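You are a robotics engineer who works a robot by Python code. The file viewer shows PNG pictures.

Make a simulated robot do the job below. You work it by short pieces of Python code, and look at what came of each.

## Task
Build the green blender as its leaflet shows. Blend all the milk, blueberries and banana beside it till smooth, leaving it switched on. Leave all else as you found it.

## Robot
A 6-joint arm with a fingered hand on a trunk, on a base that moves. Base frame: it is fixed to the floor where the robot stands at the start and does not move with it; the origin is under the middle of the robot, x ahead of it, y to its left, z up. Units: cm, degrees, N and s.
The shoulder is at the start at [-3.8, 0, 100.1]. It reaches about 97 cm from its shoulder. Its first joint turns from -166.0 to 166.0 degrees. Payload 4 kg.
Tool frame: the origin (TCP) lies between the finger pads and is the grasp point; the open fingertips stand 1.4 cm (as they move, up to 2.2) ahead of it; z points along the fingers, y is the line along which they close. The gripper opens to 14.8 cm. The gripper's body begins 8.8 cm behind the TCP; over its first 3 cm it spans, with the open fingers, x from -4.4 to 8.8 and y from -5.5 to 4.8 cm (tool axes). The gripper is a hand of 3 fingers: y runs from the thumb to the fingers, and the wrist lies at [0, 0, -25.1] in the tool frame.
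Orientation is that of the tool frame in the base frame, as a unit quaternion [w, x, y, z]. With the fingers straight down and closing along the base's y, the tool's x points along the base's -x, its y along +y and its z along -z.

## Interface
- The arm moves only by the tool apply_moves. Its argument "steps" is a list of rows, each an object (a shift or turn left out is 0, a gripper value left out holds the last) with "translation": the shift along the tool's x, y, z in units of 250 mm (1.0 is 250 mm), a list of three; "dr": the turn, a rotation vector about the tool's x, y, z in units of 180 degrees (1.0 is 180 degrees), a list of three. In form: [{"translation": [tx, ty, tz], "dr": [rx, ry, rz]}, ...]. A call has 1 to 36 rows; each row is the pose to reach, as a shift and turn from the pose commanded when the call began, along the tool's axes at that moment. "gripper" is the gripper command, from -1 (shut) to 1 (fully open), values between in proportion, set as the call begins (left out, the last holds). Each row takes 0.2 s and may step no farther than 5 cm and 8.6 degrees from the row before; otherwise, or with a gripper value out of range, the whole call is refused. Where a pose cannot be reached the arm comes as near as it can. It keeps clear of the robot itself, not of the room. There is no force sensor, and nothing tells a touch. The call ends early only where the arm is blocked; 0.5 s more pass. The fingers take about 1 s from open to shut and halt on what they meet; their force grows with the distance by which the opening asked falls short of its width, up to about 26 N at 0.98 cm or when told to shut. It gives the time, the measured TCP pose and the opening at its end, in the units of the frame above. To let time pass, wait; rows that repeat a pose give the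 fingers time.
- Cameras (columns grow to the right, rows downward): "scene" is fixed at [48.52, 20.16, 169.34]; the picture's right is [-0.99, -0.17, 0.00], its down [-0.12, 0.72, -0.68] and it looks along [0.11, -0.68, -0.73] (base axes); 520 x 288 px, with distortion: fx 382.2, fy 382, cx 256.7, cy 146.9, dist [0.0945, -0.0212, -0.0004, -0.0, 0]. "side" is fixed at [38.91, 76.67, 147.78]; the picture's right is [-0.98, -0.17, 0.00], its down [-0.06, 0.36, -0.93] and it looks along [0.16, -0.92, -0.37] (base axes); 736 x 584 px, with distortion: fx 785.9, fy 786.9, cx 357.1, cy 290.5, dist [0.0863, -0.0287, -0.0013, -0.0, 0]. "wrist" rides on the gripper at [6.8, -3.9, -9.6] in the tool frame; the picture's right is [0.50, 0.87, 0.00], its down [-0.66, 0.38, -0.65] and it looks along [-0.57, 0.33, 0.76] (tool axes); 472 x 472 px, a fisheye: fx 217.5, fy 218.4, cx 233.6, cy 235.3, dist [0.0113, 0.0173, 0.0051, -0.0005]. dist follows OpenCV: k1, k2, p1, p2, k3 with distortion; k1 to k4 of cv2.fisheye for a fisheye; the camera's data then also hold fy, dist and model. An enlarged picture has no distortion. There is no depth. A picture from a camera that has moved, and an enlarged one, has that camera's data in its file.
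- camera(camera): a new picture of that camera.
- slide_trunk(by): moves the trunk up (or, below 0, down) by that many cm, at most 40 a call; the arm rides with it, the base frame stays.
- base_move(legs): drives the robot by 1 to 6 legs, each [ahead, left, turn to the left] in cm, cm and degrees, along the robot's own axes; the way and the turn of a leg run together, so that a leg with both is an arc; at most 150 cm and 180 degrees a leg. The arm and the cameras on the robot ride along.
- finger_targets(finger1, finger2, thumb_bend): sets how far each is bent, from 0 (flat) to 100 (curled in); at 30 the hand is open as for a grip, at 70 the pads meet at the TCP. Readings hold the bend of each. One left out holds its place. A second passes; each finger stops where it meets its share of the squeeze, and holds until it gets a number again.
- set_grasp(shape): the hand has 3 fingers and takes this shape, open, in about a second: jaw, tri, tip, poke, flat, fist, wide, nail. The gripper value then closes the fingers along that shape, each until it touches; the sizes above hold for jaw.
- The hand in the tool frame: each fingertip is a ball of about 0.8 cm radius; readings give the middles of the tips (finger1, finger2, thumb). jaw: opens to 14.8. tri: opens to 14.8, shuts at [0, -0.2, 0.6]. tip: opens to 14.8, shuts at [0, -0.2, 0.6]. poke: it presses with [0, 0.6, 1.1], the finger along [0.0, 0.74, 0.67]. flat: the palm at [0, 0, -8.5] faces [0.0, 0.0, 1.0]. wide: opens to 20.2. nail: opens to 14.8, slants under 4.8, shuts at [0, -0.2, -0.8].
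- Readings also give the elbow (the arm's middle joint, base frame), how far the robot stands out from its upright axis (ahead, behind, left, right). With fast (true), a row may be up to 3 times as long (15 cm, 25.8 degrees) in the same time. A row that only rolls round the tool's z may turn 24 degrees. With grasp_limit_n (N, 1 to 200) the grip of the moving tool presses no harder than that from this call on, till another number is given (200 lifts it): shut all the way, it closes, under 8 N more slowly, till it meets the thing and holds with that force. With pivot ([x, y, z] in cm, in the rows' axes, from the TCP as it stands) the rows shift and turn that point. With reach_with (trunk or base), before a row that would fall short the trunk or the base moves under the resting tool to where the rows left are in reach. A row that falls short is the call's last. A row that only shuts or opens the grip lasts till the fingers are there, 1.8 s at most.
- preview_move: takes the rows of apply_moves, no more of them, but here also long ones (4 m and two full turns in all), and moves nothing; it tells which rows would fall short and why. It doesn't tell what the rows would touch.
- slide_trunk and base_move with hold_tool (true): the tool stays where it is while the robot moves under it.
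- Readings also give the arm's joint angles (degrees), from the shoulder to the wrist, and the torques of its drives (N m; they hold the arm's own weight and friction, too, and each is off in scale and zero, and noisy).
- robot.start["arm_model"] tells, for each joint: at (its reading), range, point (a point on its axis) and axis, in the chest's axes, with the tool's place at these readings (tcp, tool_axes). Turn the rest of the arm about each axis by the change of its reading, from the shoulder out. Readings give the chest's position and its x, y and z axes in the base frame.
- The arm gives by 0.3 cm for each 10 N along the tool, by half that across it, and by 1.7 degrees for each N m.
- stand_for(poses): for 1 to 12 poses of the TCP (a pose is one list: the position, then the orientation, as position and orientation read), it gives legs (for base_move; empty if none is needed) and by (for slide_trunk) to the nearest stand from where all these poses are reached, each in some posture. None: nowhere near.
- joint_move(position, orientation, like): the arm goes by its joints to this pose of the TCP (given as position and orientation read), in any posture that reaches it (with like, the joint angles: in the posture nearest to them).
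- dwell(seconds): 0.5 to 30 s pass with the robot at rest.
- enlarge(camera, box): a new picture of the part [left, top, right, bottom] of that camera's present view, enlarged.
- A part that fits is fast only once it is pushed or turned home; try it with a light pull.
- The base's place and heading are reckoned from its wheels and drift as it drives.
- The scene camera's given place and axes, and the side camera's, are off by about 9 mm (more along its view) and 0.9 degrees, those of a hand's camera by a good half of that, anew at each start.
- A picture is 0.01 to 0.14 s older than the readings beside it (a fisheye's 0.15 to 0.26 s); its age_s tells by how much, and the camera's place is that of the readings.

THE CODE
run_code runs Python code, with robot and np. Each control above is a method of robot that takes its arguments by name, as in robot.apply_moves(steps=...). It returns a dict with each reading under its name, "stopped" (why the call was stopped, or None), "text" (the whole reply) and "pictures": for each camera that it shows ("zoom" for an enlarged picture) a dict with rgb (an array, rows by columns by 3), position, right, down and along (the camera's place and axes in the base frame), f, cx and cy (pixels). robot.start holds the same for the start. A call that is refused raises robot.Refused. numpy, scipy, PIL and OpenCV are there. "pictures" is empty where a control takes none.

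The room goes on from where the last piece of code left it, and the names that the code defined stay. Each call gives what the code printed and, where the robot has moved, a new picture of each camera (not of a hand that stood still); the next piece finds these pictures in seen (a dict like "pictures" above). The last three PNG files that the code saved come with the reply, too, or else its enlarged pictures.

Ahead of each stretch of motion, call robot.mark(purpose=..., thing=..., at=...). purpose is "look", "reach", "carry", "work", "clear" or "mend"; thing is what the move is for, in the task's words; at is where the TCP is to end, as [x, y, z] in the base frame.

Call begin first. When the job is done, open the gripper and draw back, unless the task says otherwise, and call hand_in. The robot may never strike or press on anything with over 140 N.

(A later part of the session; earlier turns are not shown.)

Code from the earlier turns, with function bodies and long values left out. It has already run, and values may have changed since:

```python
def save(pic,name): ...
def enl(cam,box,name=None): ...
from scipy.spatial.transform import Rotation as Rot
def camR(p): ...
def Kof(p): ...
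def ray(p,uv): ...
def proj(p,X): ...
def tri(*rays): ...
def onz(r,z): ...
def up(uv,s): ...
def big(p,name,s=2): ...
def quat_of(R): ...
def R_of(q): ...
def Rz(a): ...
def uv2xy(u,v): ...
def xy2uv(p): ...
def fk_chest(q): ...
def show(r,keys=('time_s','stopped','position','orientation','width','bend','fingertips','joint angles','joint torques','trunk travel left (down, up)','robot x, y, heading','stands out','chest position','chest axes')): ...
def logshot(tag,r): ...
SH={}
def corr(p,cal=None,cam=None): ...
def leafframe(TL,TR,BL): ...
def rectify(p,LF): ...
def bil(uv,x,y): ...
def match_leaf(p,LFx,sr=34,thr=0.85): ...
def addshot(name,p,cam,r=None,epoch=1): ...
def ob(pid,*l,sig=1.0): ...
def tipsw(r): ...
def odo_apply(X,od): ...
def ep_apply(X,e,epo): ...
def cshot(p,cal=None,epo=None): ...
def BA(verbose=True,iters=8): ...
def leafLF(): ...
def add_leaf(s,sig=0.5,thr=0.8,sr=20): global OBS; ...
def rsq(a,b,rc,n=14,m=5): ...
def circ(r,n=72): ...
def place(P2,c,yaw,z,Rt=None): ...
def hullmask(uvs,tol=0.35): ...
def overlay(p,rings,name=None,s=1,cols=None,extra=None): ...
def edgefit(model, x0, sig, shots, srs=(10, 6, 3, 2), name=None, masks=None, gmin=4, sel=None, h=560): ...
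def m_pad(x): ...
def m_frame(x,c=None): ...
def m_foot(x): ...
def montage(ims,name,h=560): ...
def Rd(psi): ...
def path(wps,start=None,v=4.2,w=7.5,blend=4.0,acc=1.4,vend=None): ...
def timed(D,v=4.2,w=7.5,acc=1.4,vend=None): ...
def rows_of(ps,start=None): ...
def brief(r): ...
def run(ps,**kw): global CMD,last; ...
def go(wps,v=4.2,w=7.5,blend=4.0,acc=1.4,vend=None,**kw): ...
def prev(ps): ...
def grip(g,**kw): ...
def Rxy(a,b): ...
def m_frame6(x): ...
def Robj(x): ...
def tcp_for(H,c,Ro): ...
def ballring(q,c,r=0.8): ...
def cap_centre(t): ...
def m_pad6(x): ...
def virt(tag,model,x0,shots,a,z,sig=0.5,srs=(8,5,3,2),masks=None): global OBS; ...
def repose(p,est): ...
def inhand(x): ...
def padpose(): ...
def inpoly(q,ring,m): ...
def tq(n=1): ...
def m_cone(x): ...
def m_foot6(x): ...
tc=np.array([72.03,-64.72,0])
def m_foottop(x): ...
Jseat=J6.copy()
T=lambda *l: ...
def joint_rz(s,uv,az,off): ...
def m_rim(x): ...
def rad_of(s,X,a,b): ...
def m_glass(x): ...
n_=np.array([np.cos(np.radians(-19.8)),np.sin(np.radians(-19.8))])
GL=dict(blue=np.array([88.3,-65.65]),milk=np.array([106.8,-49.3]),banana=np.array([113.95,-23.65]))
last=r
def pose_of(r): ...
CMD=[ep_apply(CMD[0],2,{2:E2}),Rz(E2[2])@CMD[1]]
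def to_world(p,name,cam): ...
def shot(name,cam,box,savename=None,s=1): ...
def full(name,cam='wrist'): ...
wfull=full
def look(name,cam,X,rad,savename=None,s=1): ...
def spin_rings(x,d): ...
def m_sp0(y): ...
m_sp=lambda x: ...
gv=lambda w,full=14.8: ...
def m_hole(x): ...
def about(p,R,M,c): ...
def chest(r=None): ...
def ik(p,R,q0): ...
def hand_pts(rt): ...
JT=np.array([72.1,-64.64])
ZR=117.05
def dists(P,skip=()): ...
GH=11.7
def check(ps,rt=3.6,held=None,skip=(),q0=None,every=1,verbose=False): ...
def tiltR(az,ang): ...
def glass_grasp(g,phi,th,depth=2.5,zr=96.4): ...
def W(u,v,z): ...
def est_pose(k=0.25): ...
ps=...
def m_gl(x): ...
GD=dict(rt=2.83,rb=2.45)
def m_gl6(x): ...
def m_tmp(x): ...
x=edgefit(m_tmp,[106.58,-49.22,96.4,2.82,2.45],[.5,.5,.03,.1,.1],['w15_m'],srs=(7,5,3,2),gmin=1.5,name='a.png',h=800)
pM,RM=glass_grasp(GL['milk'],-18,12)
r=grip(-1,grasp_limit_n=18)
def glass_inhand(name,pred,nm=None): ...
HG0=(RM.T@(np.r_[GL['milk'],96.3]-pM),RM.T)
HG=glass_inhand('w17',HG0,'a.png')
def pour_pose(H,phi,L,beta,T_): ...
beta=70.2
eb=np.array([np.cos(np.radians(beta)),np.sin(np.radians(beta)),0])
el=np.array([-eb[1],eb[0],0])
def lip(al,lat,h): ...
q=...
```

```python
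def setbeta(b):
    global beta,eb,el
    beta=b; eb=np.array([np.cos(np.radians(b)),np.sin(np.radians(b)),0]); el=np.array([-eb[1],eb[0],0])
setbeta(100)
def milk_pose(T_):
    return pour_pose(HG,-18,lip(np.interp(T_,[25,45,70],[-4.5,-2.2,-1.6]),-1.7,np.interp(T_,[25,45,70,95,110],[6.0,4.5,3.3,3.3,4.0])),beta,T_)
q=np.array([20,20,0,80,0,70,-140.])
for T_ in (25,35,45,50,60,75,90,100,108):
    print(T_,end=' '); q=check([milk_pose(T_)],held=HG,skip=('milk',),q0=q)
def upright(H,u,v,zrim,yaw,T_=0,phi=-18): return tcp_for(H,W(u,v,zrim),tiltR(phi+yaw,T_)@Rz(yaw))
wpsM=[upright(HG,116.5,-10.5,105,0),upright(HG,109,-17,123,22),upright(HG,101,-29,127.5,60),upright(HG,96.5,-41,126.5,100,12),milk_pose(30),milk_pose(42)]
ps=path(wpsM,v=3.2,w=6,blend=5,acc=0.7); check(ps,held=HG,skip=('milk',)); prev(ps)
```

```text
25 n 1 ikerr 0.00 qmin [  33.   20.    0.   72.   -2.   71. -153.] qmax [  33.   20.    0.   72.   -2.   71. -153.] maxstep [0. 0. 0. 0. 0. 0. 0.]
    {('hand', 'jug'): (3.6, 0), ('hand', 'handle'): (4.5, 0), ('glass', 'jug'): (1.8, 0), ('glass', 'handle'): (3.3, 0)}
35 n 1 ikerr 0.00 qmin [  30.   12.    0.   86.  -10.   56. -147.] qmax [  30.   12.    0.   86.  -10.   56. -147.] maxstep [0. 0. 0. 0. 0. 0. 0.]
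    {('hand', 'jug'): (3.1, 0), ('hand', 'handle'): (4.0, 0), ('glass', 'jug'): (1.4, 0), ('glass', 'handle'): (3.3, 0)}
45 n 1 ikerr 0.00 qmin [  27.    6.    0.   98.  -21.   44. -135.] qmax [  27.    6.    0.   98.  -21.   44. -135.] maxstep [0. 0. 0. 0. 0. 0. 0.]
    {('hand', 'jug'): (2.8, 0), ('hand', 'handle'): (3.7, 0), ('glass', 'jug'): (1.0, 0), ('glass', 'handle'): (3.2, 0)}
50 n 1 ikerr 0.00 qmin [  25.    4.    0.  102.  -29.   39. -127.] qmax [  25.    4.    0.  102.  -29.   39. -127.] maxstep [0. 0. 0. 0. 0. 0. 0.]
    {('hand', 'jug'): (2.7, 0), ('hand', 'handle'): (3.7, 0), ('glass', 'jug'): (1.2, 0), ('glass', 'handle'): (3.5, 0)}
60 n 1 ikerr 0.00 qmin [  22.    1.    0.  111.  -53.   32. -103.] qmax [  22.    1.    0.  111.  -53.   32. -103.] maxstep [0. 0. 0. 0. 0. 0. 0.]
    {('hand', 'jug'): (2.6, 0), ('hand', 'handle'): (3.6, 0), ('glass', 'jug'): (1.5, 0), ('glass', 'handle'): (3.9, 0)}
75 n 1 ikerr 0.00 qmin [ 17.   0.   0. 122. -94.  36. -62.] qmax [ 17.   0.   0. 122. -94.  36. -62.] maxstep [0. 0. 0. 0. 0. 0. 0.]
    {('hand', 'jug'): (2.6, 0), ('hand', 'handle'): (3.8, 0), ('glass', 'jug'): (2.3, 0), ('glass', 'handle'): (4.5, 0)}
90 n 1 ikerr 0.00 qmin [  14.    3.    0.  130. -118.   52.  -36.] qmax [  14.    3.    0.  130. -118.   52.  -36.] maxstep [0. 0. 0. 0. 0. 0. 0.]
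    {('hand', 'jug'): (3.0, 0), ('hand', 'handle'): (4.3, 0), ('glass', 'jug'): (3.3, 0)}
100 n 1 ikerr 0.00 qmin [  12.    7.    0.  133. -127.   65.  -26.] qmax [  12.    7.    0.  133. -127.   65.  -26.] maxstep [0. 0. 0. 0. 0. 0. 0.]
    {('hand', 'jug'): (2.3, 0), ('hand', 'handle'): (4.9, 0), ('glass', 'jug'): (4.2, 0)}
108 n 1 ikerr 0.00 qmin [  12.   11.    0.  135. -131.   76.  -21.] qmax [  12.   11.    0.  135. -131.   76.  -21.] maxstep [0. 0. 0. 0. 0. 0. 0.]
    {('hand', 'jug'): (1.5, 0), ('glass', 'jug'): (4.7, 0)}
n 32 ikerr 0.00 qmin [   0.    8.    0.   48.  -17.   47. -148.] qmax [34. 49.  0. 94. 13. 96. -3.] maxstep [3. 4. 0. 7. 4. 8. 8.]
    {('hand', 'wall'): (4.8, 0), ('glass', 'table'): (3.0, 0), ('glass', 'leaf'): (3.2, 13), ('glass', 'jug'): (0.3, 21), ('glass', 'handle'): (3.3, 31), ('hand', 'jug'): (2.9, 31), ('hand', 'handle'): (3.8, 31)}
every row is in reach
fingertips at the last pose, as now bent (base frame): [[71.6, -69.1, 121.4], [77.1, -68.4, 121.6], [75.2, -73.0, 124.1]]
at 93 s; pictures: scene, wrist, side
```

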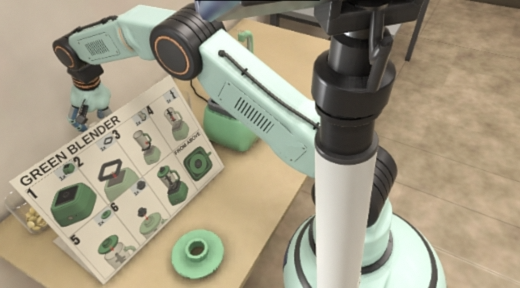

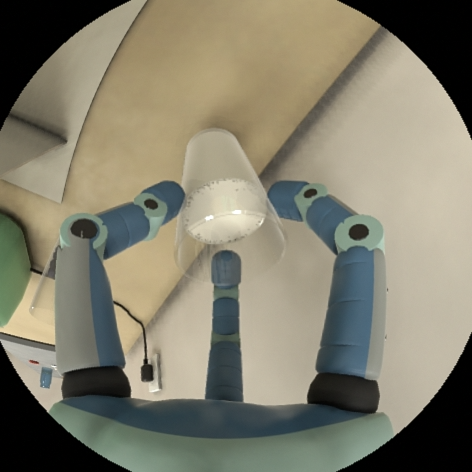

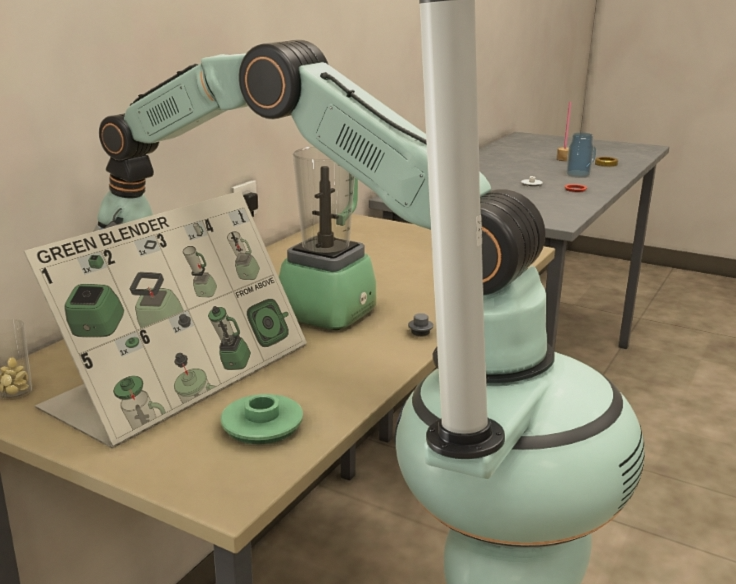

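```python
wpsM=[upright(HG,116.5,-10.5,105,0),upright(HG,109.5,-17,123,22),upright(HG,103,-29,127.5,60),upright(HG,99,-42.5,126.8,100,12),milk_pose(28),milk_pose(40)]
ps=path(wpsM,v=3.2,w=6,blend=5,acc=0.7); check(ps,held=HG,skip=('milk',))
robot.mark(purpose='carry',thing='glass of milk',at=ps[-1][0].tolist())
run(ps); print(last['fingertips'])
HG1=glass_inhand('w18',HG,'a.png')
def draw_glass(s,H,name,sc=1):
    p,R=est_pose(); c=p+R@H[0]; Rg=R@H[1]; rg=m_gl6([0,0,0,0,0])
    return overlay(SH[s],[rg[0][0]@Rg.T+c,rg[-1][0]@Rg.T+c,m_rim([*JT,5.7,ZR])[0][0]],name,s=sc)
look('sd_g','side',np.r_[JT,119],11); draw_glass('sd_g',HG1,'b.png'); wfull('w18f'); draw_glass('w18f',HG1,'c.png',2);
```

```text
n 32 ikerr 0.00 qmin [   0.    9.    0.   33.  -15.   50. -150.] qmax [ 33.  49.   0.  92.  13. 103.  -3.] maxstep [ 3.  6.  0. 11.  3.  8.  8.]
    {('hand', 'wall'): (4.8, 0), ('glass', 'table'): (3.0, 0), ('glass', 'leaf'): (4.2, 13), ('glass', 'jug'): (1.2, 30), ('hand', 'jug'): (2.9, 31), ('glass', 'handle'): (3.3, 31), ('hand', 'handle'): (3.8, 31)}
t 99.3 stop None pos [ 74.26 -70.13 122.79] err [-0.34  0.24  0.24] aerr [-0.26 -0.04 -0.18] w 5.14 bend [56.0, 58.0, 56.0] 
  q [28.6, 8.4, 0.0, 92.4, -15.0, 49.8, -141.2] tq [0.73, -14.94, -0.1, -9.24, -0.42, -0.6, -0.01] chest [37.71, -23.08, 115.43]
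[[2.92, 1.75, 0.67], [-2.54, 1.47, 0.48], [-0.02, -3.27, 0.58]]
fit [-0.03  0.26  0.18 -0.57 -1.68] {'w18': (137, 0.48)}
at 100 s; pictures: scene, wrist, side, a.png, b.png, c.png
```

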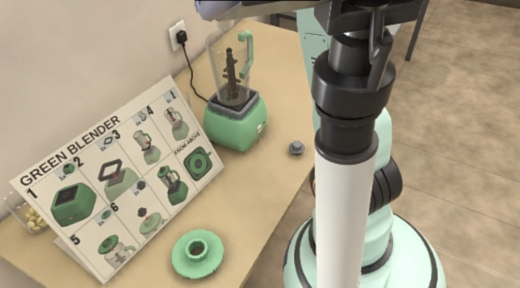

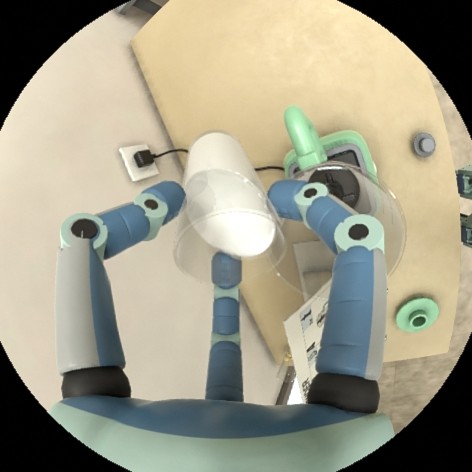

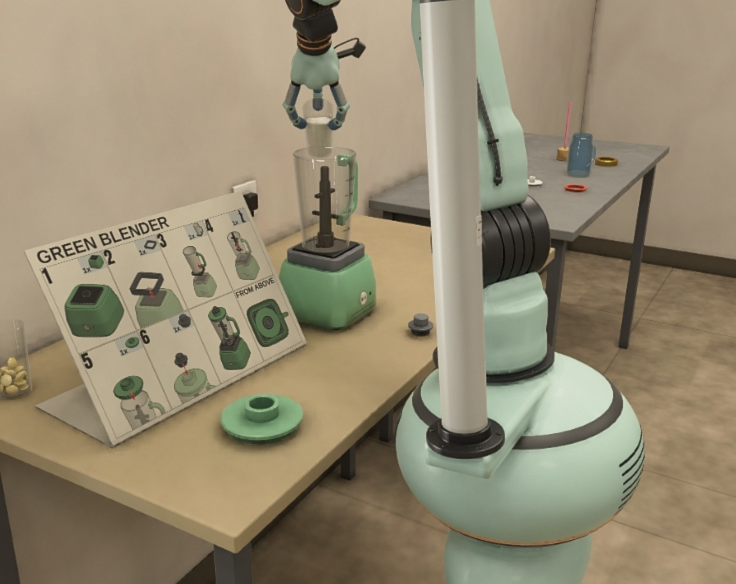

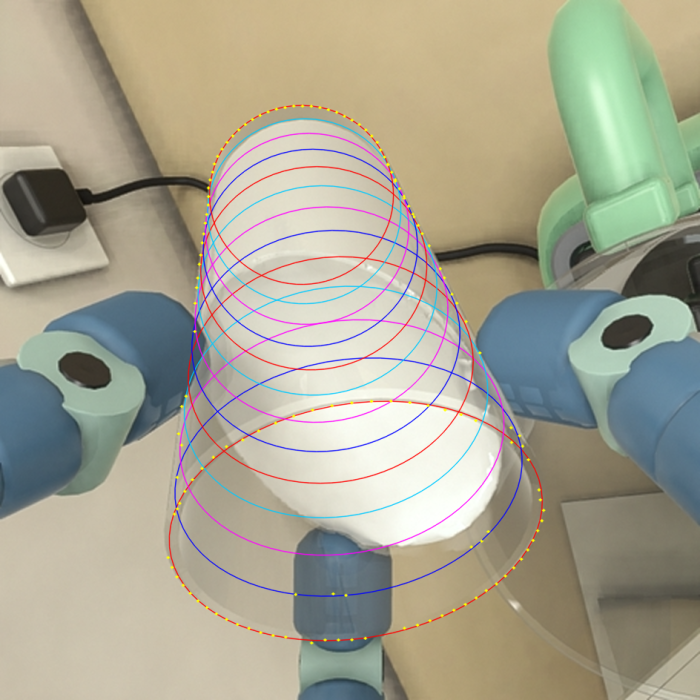

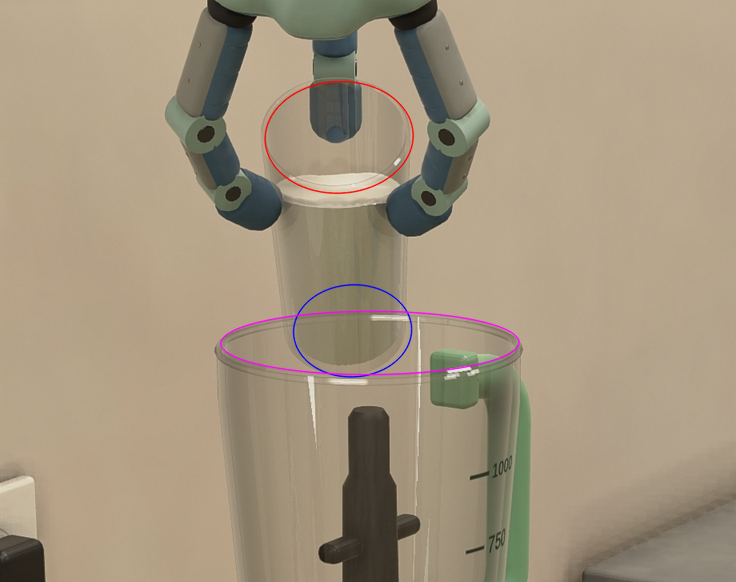

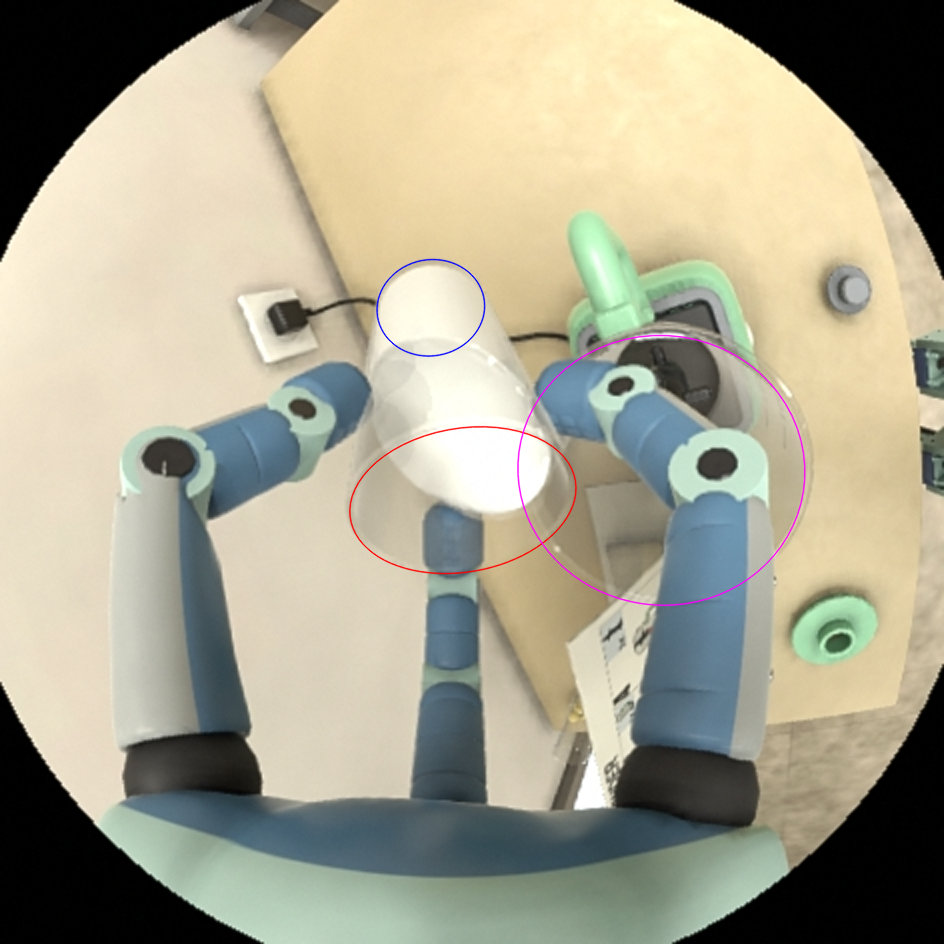

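```python
HG=HG1
def milk_pose(T_):
    return pour_pose(HG,-18,lip(np.interp(T_,[25,40,47,70],[-4.5,-2.6,-1.6,-1.3]),-1.6,np.interp(T_,[25,45,70,95,110],[6.0,4.7,3.2,3.2,4.0])),beta,T_)
ps=[milk_pose(T_) for T_ in list(np.arange(42,48,2.))+list(np.arange(48,62.1,1.4))]
check(ps,held=HG,skip=('milk',))
robot.mark(purpose='work',thing='milk',at=milk_pose(106)[0].tolist())
r=run(ps); 
big(r['pictures']['wrist'],'c.png',2)
look('sd_g','side',np.r_[JT,111],15,'a.png',2)
```

```text
n 14 ikerr 0.00 qmin [  20.    1.    0.   96.  -64.   32. -137.] qmax [ 27.   7.   0. 114. -19.  45. -92.] maxstep [1. 1. 0. 2. 4. 2. 4.]
    {('hand', 'jug'): (2.4, 12), ('hand', 'handle'): (3.5, 13), ('glass', 'jug'): (1.0, 3), ('glass', 'handle'): (3.1, 1)}
t 103.3 stop None pos [ 74.22 -68.43 122.7 ] err [-0.23  0.23  0.28] aerr [-0.12  0.01 -0.04] w 5.08 bend [56.0, 58.0, 56.0] 
  q [20.1, 0.1, 0.0, 114.6, -64.2, 31.9, -91.7] tq [0.55, -11.57, -0.1, -8.81, -0.7, -0.05, -0.06] chest [37.71, -23.09, 115.43]
Traceback (most recent call last):
  File "code68", line 8, in <module>
    big(r['pictures']['wrist'],'c.png',2)
        ~~~~~~~~~~~~~^^^^^^^^^
KeyError: 'wrist'
at 103 s; pictures: scene, wrist, side
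```

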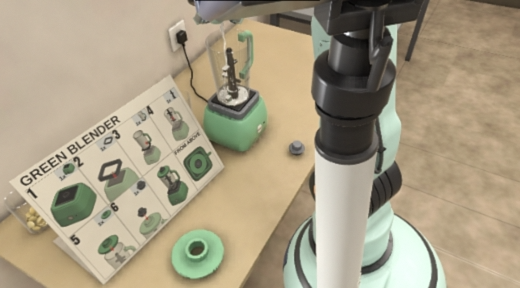

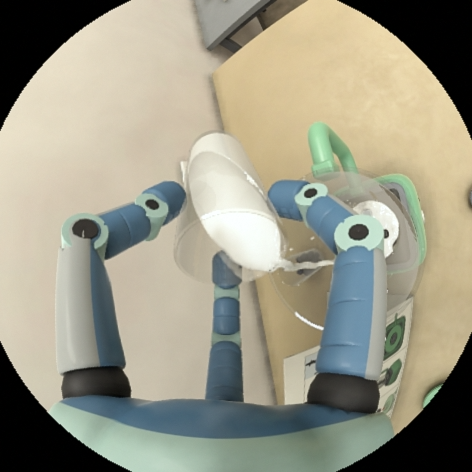

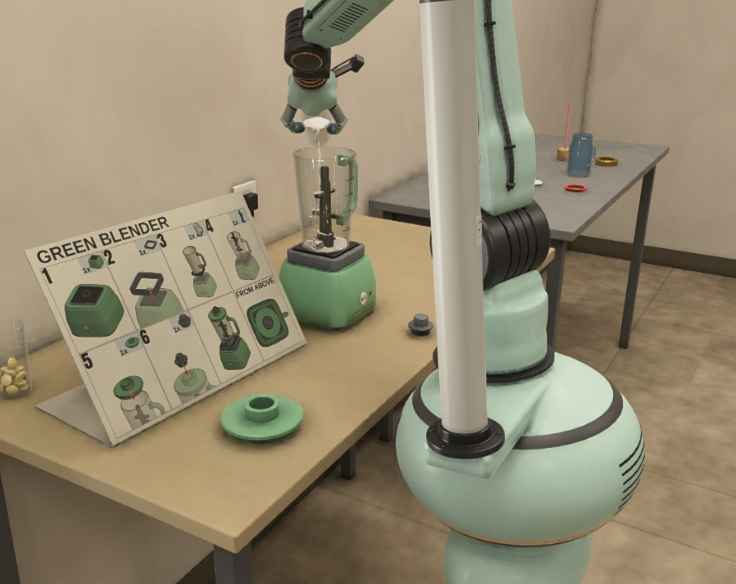

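```python
ps=[milk_pose(T_) for T_ in list(np.arange(63.2,91,1.2))+[92.5,95,98,101,104,106]+[106]*6]
print(len(ps)); check(ps,held=HG,skip=('milk',),every=3)
run(ps)
look('sd_g','side',np.r_[JT,109],17,'a.png',2); shot('w19','wrist',[150,110,400,340],'b.png',2)
```

```text
36
n 36 ikerr 0.00 qmin [  11.    0.    0.  115. -131.   32.  -88.] qmax [ 20.  11.   0. 135. -68.  76. -21.] maxstep [ 1.  4.  0.  3. 10. 12. 11.]
    {('hand', 'jug'): (1.4, 30), ('hand', 'handle'): (3.4, 6), ('glass', 'jug'): (1.5, 0), ('glass', 'handle'): (3.8, 0)}
t 113.8 stop None pos [ 73.91 -66.2  124.54] err [-0.17  0.38  0.43] aerr [-0.34  0.33 -0.01] w 5.08 bend [56.0, 58.0, 56.0] 
  q [11.3, 10.4, 0.0, 135.0, -130.8, 76.3, -21.3] tq [0.52, -12.4, -0.12, -5.76, -0.4, 1.13, -0.07] chest [37.71, -23.08, 115.43]
at 114 s; pictures: scene, wrist, side, a.png, b.png
```

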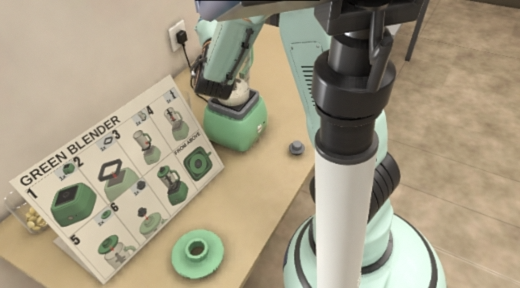

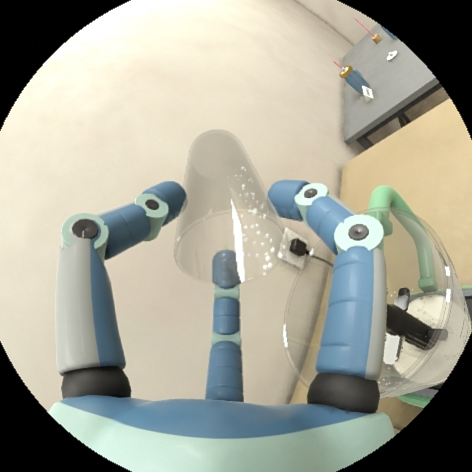

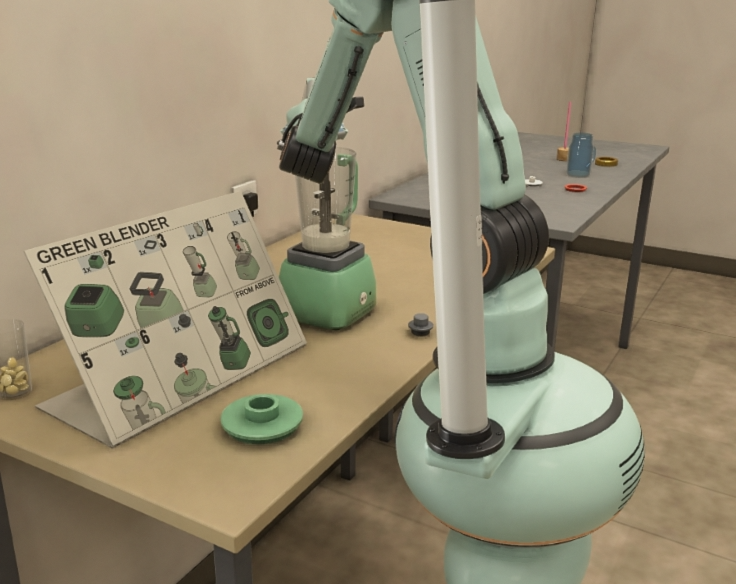

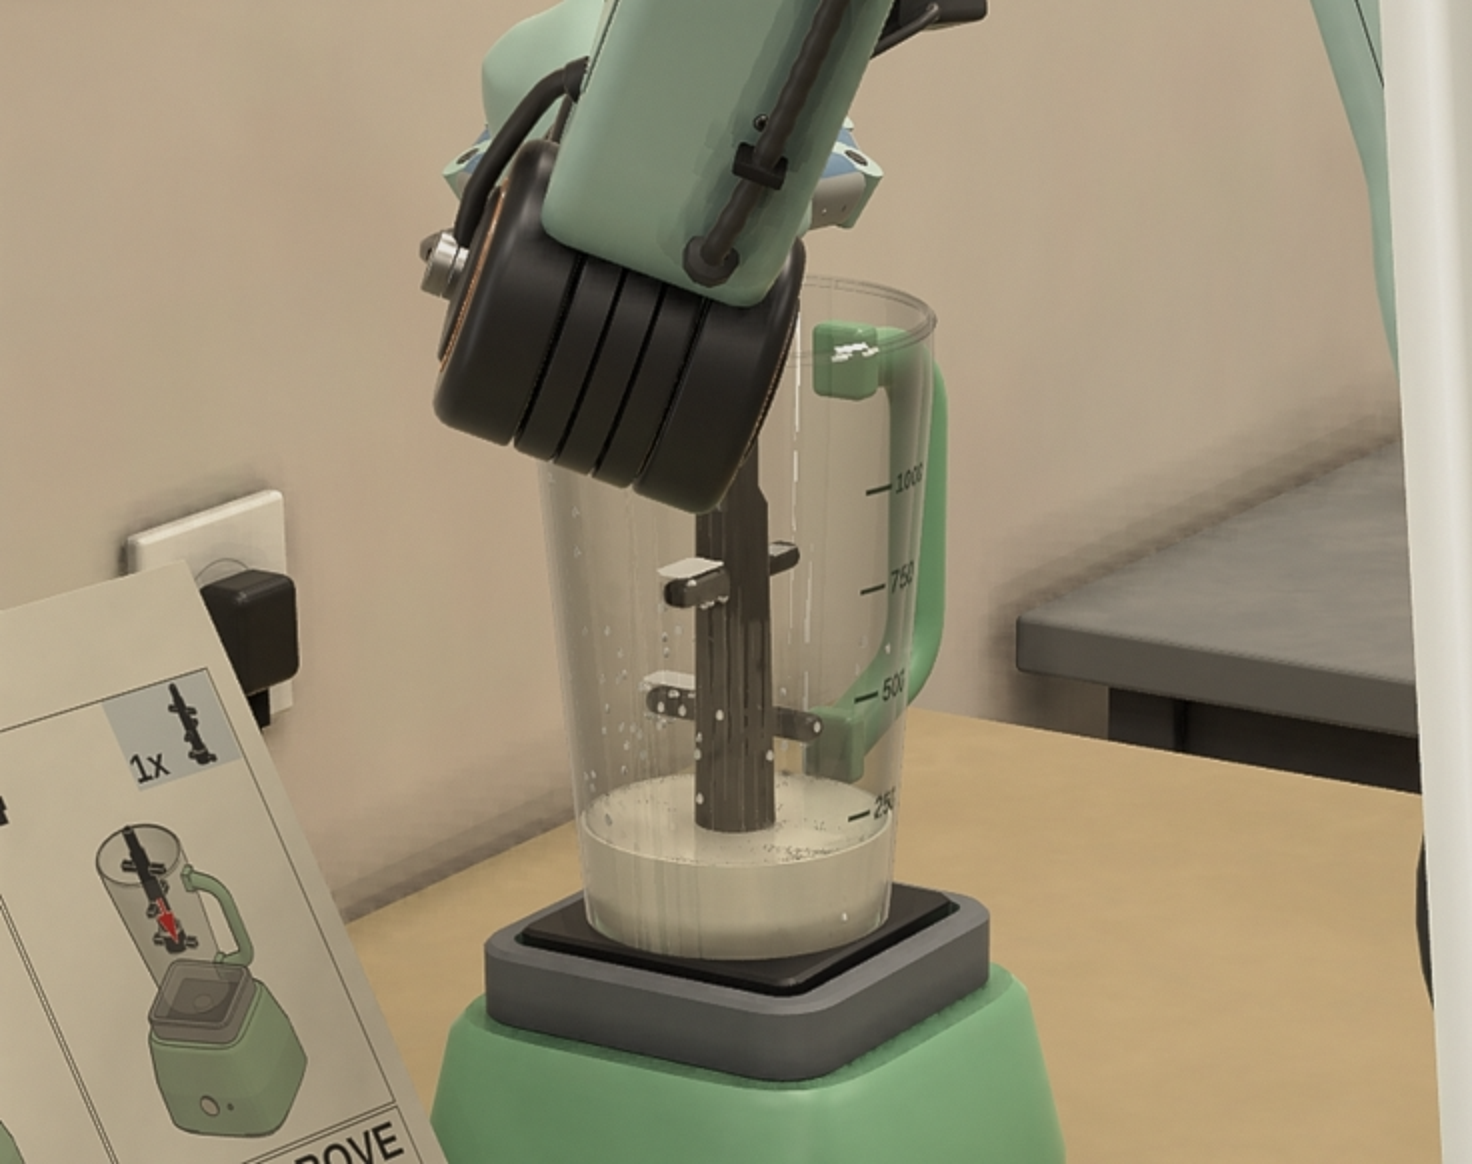

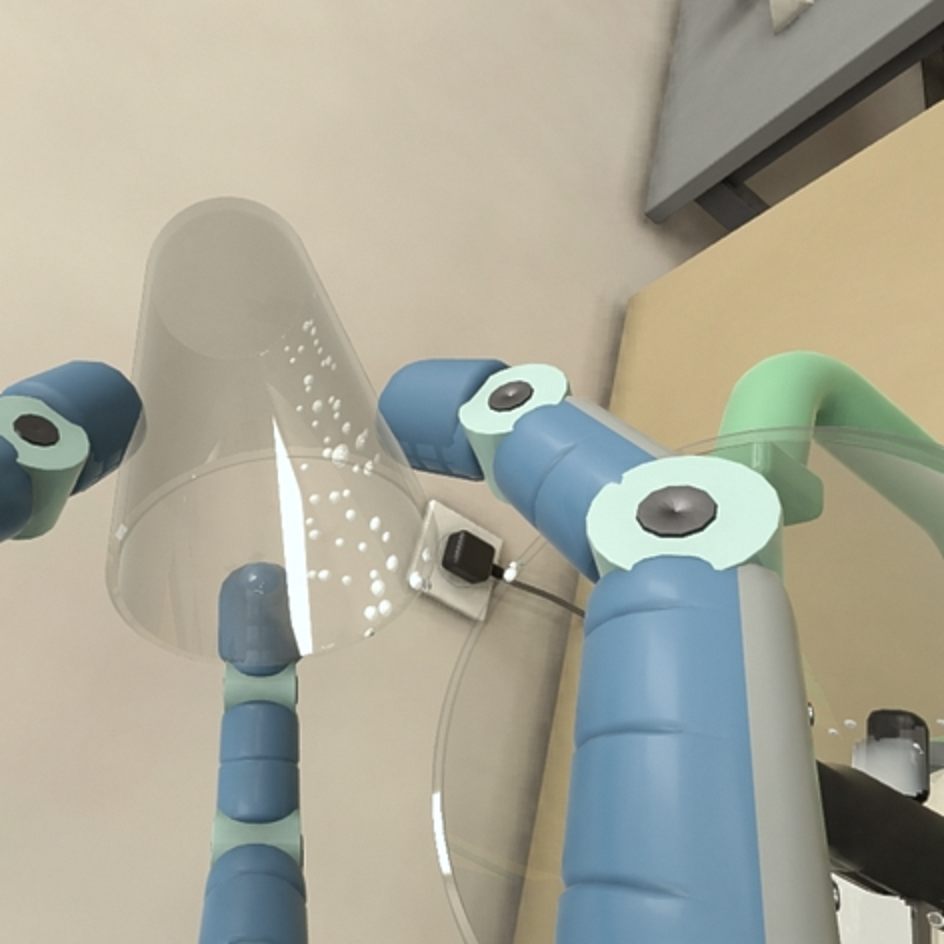

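```python
HG2=glass_inhand('w20',HG)
pD,RD=tcp_for(HG2,np.r_[GL['milk'],96.3],np.eye(3)); print(pD,pM,np.degrees(Rot.from_matrix(RD@RM.T).as_rotvec()))
def lifted(P,dz): return P[0]+[0,0,dz],P[1]
wps=[lifted(milk_pose(85),0.8),lifted(milk_pose(60),1.2),lifted(milk_pose(30),1.0),upright(HG2,99,-42.5,126.8,100,12),upright(HG2,102.5,-29,126.8,60),upright(HG2,109.5,-17,122.5,22),upright(HG2,116.7,-10.5,105,0),(pD+[0,0,3],RD),(pD+[0,0,0.0],RD)]
ps=path(wps,v=4.0,w=7.5,blend=4,acc=1.0,vend=(0.6,0.8)); check(ps,held=HG2,skip=('milk',))
robot.mark(purpose='carry',thing='glass of milk',at=pD.tolist())
k=max(0,len(ps)-36)
if k: print('split',k)
```

```text
fit [ 0.15  0.06 -0.11  0.44 -0.6 ] {'w20': (122, 0.72)}
[106.41 -49.55  94.58] [106.47 -49.43  94.49] [-0.41  2.97  0.  ]
n 36 ikerr 0.00 qmin [   0.   -1.    0.   36. -130.   33. -147.] qmax [ 33.  53.   0. 134.  11.  99.  -2.] maxstep [ 3.  7.  0. 14. 21. 11. 21.]
    {('hand', 'jug'): (1.6, 0), ('glass', 'jug'): (1.8, 10), ('hand', 'handle'): (4.7, 7), ('glass', 'handle'): (3.4, 10), ('glass', 'leaf'): (3.6, 22), ('hand', 'wall'): (4.7, 32), ('glass', 'table'): (-0.3, 35)}
at 114 s; pictures: 323_zoom.png
```

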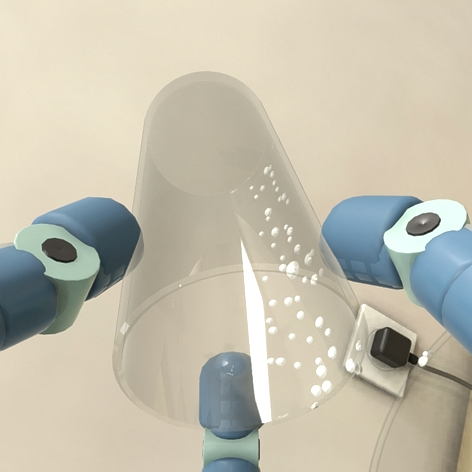

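```python
wps=[lifted(milk_pose(85),1.5),lifted(milk_pose(60),2.0),lifted(milk_pose(30),1.5),upright(HG2,99,-42.5,126.8,100,12),upright(HG2,102.5,-29,126.8,60),upright(HG2,109.5,-17,122.5,22),upright(HG2,116.7,-10.5,105,0),(pD+[0,0,1.5],RD)]
ps=path(wps,v=4.0,w=7.0,blend=4,acc=1.0); check(ps,held=HG2,skip=('milk',))
run(ps)
HG2=glass_inhand('w20',HG2,'a.png'); pD,RD=tcp_for(HG2,np.r_[GL['milk'],96.3],np.eye(3)); print(pD,np.degrees(Rot.from_matrix(RD@RM.T).as_rotvec()))
tq0=tq()
go([(pD-[0,0,0.1],RD)],v=0.5,acc=0.5); print(tq()-tq0)
```

```text
n 36 ikerr 0.00 qmin [   0.   -1.    0.   36. -130.   33. -147.] qmax [ 33.  52.   0. 134.  11.  99.  -2.] maxstep [ 3.  7.  0. 13. 19. 10. 20.]
    {('hand', 'jug'): (1.7, 0), ('glass', 'jug'): (2.1, 11), ('glass', 'handle'): (3.6, 11), ('glass', 'leaf'): (3.6, 23), ('hand', 'wall'): (4.7, 35), ('glass', 'table'): (1.2, 35)}
t 121.3 stop None pos [106.08 -49.5   96.27] err [-0.33  0.05  0.19] aerr [-0.21 -0.24 -0.14] w 5.08 bend [56.0, 58.0, 56.0] 
  q [0.5, 51.3, 0.0, 58.0, -1.0, 55.3, -2.5] tq [0.03, -25.34, -0.11, -7.74, -0.02, -0.28, -0.06] chest [37.72, -23.09, 115.43]
fit [-0.27 -0.02 -0.04 -1.08 -0.45] {'w20': (127, 0.57)}
[106.66 -49.5   94.62] [0.67 3.43 0.03]
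t 122.8 stop None pos [106.36 -49.46  94.71] err [-0.3   0.04  0.19] aerr [-0.36 -0.01 -0.16] w 5.08 bend [56.0, 58.0, 56.0] 
  q [0.6, 53.9, 0.0, 55.6, -0.2, 56.0, -2.9] tq [0.14, -23.02, -0.1, -6.87, 0.19, 0.04, -0.07] chest [37.69, -23.08, 115.43]
[ 0.11  2.32  0.01  0.87  0.21  0.32 -0.01]
at 123 s; pictures: scene, wrist, side, a.png
```

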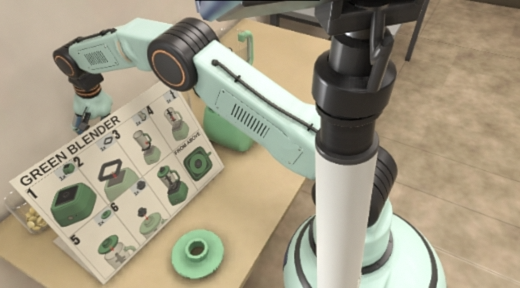

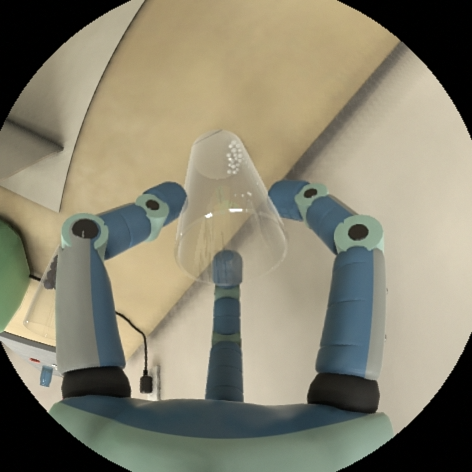

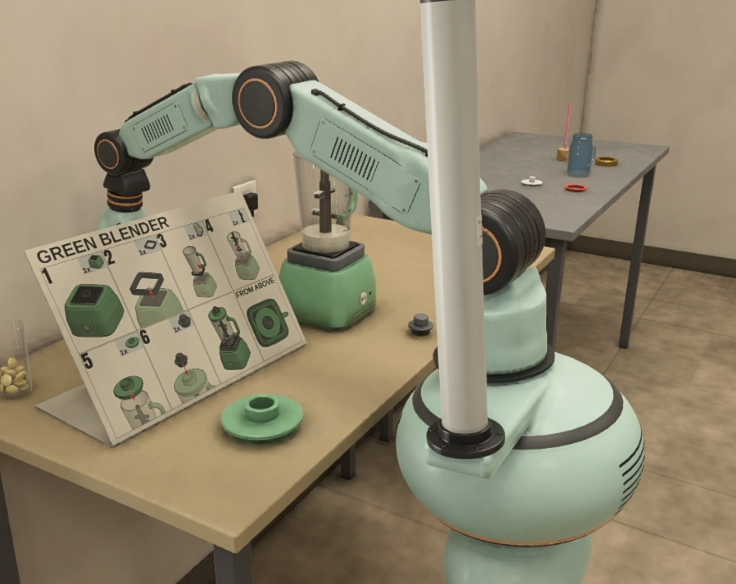

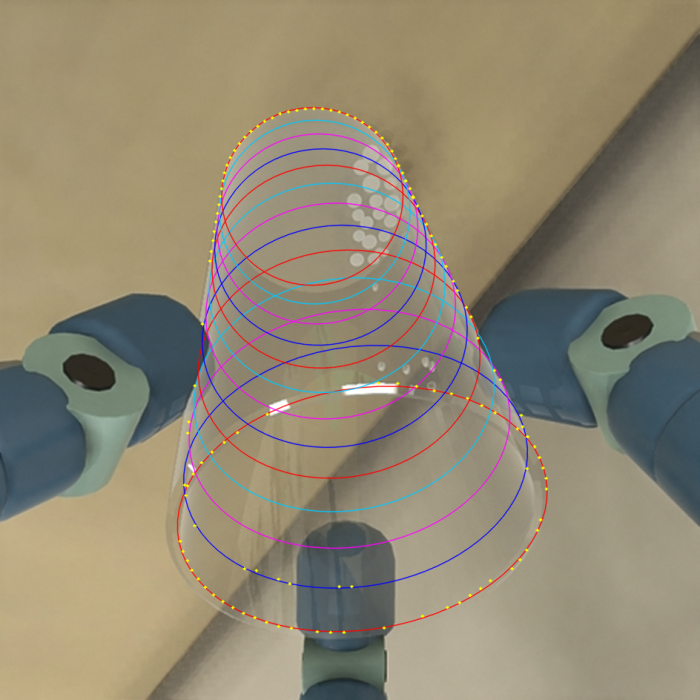

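```python
import io,contextlib
def minclear(ps,**kw):
    b=io.StringIO()
    with contextlib.redirect_stdout(b): q=check(ps,**kw)
    return eval(b.getvalue().split('\n')[1].strip()),q
for th in (10,15):
  for phi in (-140,-110,-90,-70,-50,-20,10,40,70,100):
    p,R=glass_grasp(GL['blue'],phi,th); d,q=minclear([(p+[0,0,z],R) for z in(12,6,0)],rt=4.9,skip=('blue',),q0=[20,40,0,80,0,50,-20-phi])
    print(th,phi,q.round(0),{k:v[0] for k,v in d.items()})
```

```text
10 -140 [ 17.  49.   0.  66.  -9.  62. 108.] {('hand', 'jug'): 4.9, ('hand', 'leaf'): 4.9, ('hand', 'base'): 0.8}
10 -110 [ 17.  46.   0.  73. -10.  53.  79.] {('hand', 'leaf'): 3.9, ('hand', 'jug'): 4.2, ('hand', 'base'): 1.4}
10 -90 [17. 44.  0. 78. -8. 47. 58.] {('hand', 'leaf'): 3.3, ('hand', 'jug'): 4.9, ('hand', 'base'): 2.5, ('arm', 'leaf'): 4.9}
10 -70 [19. 42.  0. 81. -5. 43. 35.] {('hand', 'leaf'): 3.0, ('hand', 'jug'): 4.9, ('hand', 'base'): 2.4, ('arm', 'leaf'): 4.6, ('arm', 'jug'): 3.6}
10 -50 [20. 41.  0. 82.  0. 41. 10.] {('hand', 'leaf'): 1.9, ('hand', 'jug'): 4.3, ('hand', 'base'): 0.8, ('arm', 'jug'): 2.1}
10 -20 [ 22.  42.   0.  81.   9.  42. -28.] {('hand', 'leaf'): -0.6, ('hand', 'jug'): 3.1, ('hand', 'base'): -0.1, ('arm', 'jug'): 0.6}
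10 10 [ 24.  44.   0.  77.  14.  48. -63.] {('hand', 'leaf'): 3.9, ('hand', 'jug'): 2.6, ('hand', 'base'): 0.8, ('arm', 'jug'): 0.7}
10 40 [ 25.  47.   0.  71.  15.  57. -93.] {('hand', 'leaf'): 3.8, ('hand', 'jug'): -1.2, ('hand', 'spindle'): 3.5, ('hand', 'base'): 3.1, ('arm', 'jug'): 1.4}
10 70 [  24.   51.    0.   63.   13.   66. -120.] {('hand', 'jug'): 0.5, ('hand', 'base'): 1.4, ('arm', 'jug'): 2.3}
10 100 [  23.   54.    0.   56.    9.   73. -147.] {('hand', 'jug'): 4.3, ('hand', 'base'): 0.8, ('arm', 'jug'): 3.0}
15 -140 [ 15.  51.   0.  64. -14.  64. 112.] {('hand', 'leaf'): 4.8, ('hand', 'base'): 0.9}
15 -110 [ 15.  45.   0.  75. -17.  51.  85.] {('hand', 'leaf'): 2.8, ('hand', 'jug'): 4.3, ('hand', 'base'): 1.4, ('arm', 'leaf'): 4.6}
15 -90 [ 16.  42.   0.  81. -16.  43.  65.] {('hand', 'leaf'): 1.7, ('hand', 'jug'): 4.8, ('hand', 'base'): 2.4, ('arm', 'leaf'): 3.4}
15 -70 [ 17.  40.   0.  86. -11.  36.  40.] {('hand', 'leaf'): 1.6, ('hand', 'jug'): 4.7, ('hand', 'base'): 2.3, ('arm', 'leaf'): 3.0, ('arm', 'jug'): 3.3}
15 -50 [20. 39.  0. 88. -1. 33. 11.] {('hand', 'leaf'): 1.1, ('hand', 'jug'): 3.4, ('hand', 'base'): 0.4, ('arm', 'leaf'): 3.6, ('arm', 'jug'): 0.8}
15 -20 [ 23.  40.   0.  87.  14.  35. -34.] {('hand', 'leaf'): -0.3, ('hand', 'jug'): 1.5, ('hand', 'base'): -0.4, ('arm', 'jug'): -1.7, ('arm', 'spindle'): 3.9}
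15 10 [ 26.  43.   0.  81.  21.  45. -70.] {('hand', 'leaf'): 4.5, ('hand', 'jug'): 1.5, ('hand', 'base'): 0.4, ('arm', 'jug'): -1.5, ('arm', 'spindle'): 4.1, ('arm', 'handle'): 4.9}
15 40 [ 27.  47.   0.  71.  21.  57. -99.] {('hand', 'leaf'): 4.0, ('hand', 'jug'): -1.6, ('hand', 'spindle'): 2.8, ('hand', 'base'): 2.8, ('arm', 'jug'): 0.4}
15 70 [  26.   53.    0.   59.   17.   70. -123.] {('hand', 'jug'): 0.8, ('hand', 'base'): 1.4, ('arm', 'jug'): 1.7}
15 100 [  24.   59.    0.   48.   11.   81. -148.] {('hand', 'jug'): 4.3, ('hand', 'base'): 0.9, ('arm', 'jug'): 2.4}
at 123 s; pictures: none, as the robot has not moved
```

```python
pB,RB=glass_grasp(GL['blue'],-90,12)
HB=(RB.T@(np.r_[GL['blue'],96.3]-pB),RB.T)
setbeta(180); q=np.array([30,20,0,80,0,70,125.])
for T_,h in ((30,6),(60,4),(80,3.2),(95,3.2),(105,3.8),(115,5),(125,6.3),(135,7.5)):
    print(T_,end=' '); q=check([pour_pose(HB,-90,lip(-2.2,0,h),beta,T_)],held=HB,skip=('blue',),q0=q)
wps=[(CMD[0]+[0,0,7.5],CMD[1]),(W(115,-22,104),tiltR(130,10)@Rd(-140)),(pB+np.r_[2.5*n_,9],RB),(pB+[0,0,6],RB)]
ps=path(wps,v=3.6,blend=3.5,acc=1.1); check(ps,rt=5.1); prev(ps)
```

```text
30 n 1 ikerr 0.00 qmin [ 35.  14.   0.  82.  19.  70. 120.] qmax [ 35.  14.   0.  82.  19.  70. 120.] maxstep [0. 0. 0. 0. 0. 0. 0.]
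    {('hand', 'jug'): (3.6, 0), ('glass', 'jug'): (0.2, 0)}
60 n 1 ikerr 0.00 qmin [ 47.   8.   0. 103.  59.  59.  83.] qmax [ 47.   8.   0. 103.  59.  59.  83.] maxstep [0. 0. 0. 0. 0. 0. 0.]
    {('hand', 'jug'): (2.8, 0), ('glass', 'jug'): (1.8, 0)}
80 n 1 ikerr 0.00 qmin [ 54.  11.   0. 113.  85.  67.  57.] qmax [ 54.  11.   0. 113.  85.  67.  57.] maxstep [0. 0. 0. 0. 0. 0. 0.]
    {('hand', 'jug'): (2.8, 0), ('hand', 'handle'): (4.8, 0), ('glass', 'jug'): (2.6, 0)}
95 n 1 ikerr 0.00 qmin [ 56.  16.   0. 118.  98.  79.  43.] qmax [ 56.  16.   0. 118.  98.  79.  43.] maxstep [0. 0. 0. 0. 0. 0. 0.]
    {('hand', 'jug'): (2.7, 0), ('hand', 'handle'): (4.0, 0), ('glass', 'jug'): (3.5, 0)}
105 n 1 ikerr 0.00 qmin [ 57.  19.   0. 120. 105.  88.  37.] qmax [ 57.  19.   0. 120. 105.  88.  37.] maxstep [0. 0. 0. 0. 0. 0. 0.]
    {('hand', 'jug'): (1.8, 0), ('hand', 'handle'): (4.1, 0), ('glass', 'jug'): (4.6, 0)}
115 n 1 ikerr 0.00 qmin [ 56.  23.   0. 121. 111.  98.  33.] qmax [ 56.  23.   0. 121. 111.  98.  33.] maxstep [0. 0. 0. 0. 0. 0. 0.]
    {('hand', 'jug'): (1.5, 0), ('hand', 'handle'): (4.8, 0)}
125 n 1 ikerr 0.00 qmin [ 55.  27.   0. 121. 117. 107.  30.] qmax [ 55.  27.   0. 121. 117. 107.  30.] maxstep [0. 0. 0. 0. 0. 0. 0.]
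    {('hand', 'jug'): (1.4, 0), ('hand', 'handle'): (4.9, 0)}
135 n 1 ikerr 0.00 qmin [ 53.  31.   0. 121. 122. 116.  29.] qmax [ 53.  31.   0. 121. 122. 116.  29.] maxstep [0. 0. 0. 0. 0. 0. 0.]
    {('hand', 'jug'): (0.9, 0), ('hand', 'handle'): (4.5, 0)}
n 16 ikerr 0.00 qmin [  0.  38.   0.  52. -10.  52.  -3.] qmax [17. 54.  0. 77.  0. 64. 59.] maxstep [2. 2. 0. 5. 1. 3. 7.]
    {('hand', 'wall'): (3.9, 1), ('hand', 'milk'): (0.8, 0), ('hand', 'blue'): (2.1, 15), ('hand', 'leaf'): (3.5, 15), ('hand', 'base'): (4.5, 15)}
every row is in reach
fingertips at the last pose, as now bent (base frame): [[91.3, -67.3, 100.5], [85.8, -67.1, 100.6], [88.4, -62.4, 99.6]]
at 123 s; pictures: scene, wrist, side
```

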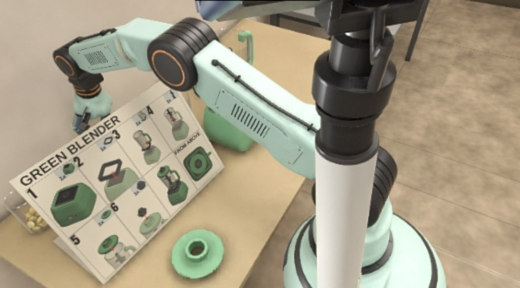

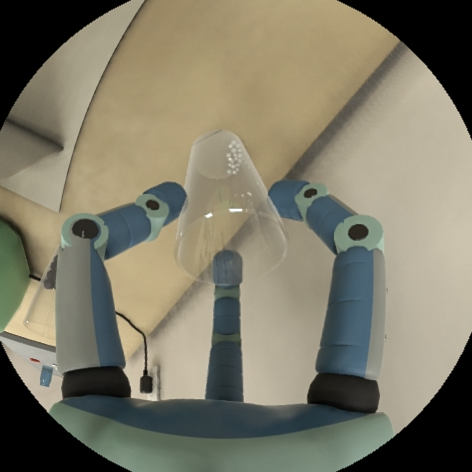

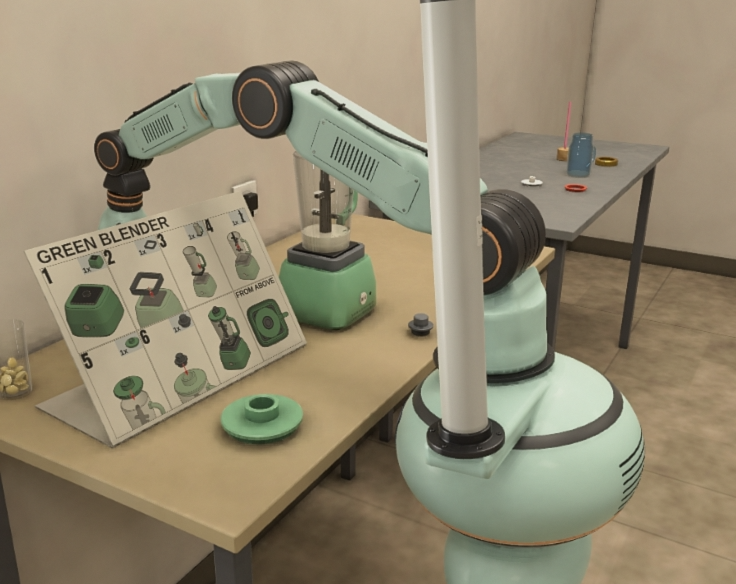

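```python
robot.mark(purpose='clear',thing='glass of milk',at=(CMD[0]+[0,0,7.5]).tolist())
r=grip(gv(8.8)); print(r['fingertips'])
robot.mark(purpose='reach',thing='glass of blueberries',at=pB.tolist())
run(ps)
wfull('w21'); look('w21_m','wrist',np.r_[GL['blue'],93],6)
x=edgefit(m_gl6,[*GL['blue'],96.3,0,0],[.7,.7,.05,.1,.1],['w21_m'],srs=(16,12,9,7,5,3,2),gmin=1.5,name='a.png',h=800)
```

```text
t 123.9 stop None pos [106.24 -49.53  94.54] err [-0.42 -0.03  0.02] aerr [-0.2  -0.04 -0.15] w 8.8 bend [46.0, 46.0, 46.0] 
  q [0.6, 53.9, 0.0, 55.8, -0.2, 55.8, -2.9] tq [0.26, -24.94, -0.12, -7.66, 0.04, -0.16, -0.05] chest [37.71, -23.08, 115.43]
[[4.62, 2.53, 0.55], [-4.51, 2.56, 0.6], [0.09, -5.17, 0.64]]
t 127.5 stop None pos [ 88.   -65.43 100.8 ] err [-0.3   0.09  0.31] aerr [-0.29  0.   -0.03] w 8.78 bend [46.0, 46.0, 46.0] 
  q [16.9, 37.5, 0.0, 78.1, -10.2, 51.9, 58.8] tq [0.72, -21.04, -0.16, -7.66, -0.02, -0.05, -0.08] chest [37.7, -23.08, 115.43]
fit [ 88.17 -65.28  96.05   0.5   -0.19] {'w21_m': (144, 0.3)}
at 128 s; pictures: scene, wrist, side, a.png
```

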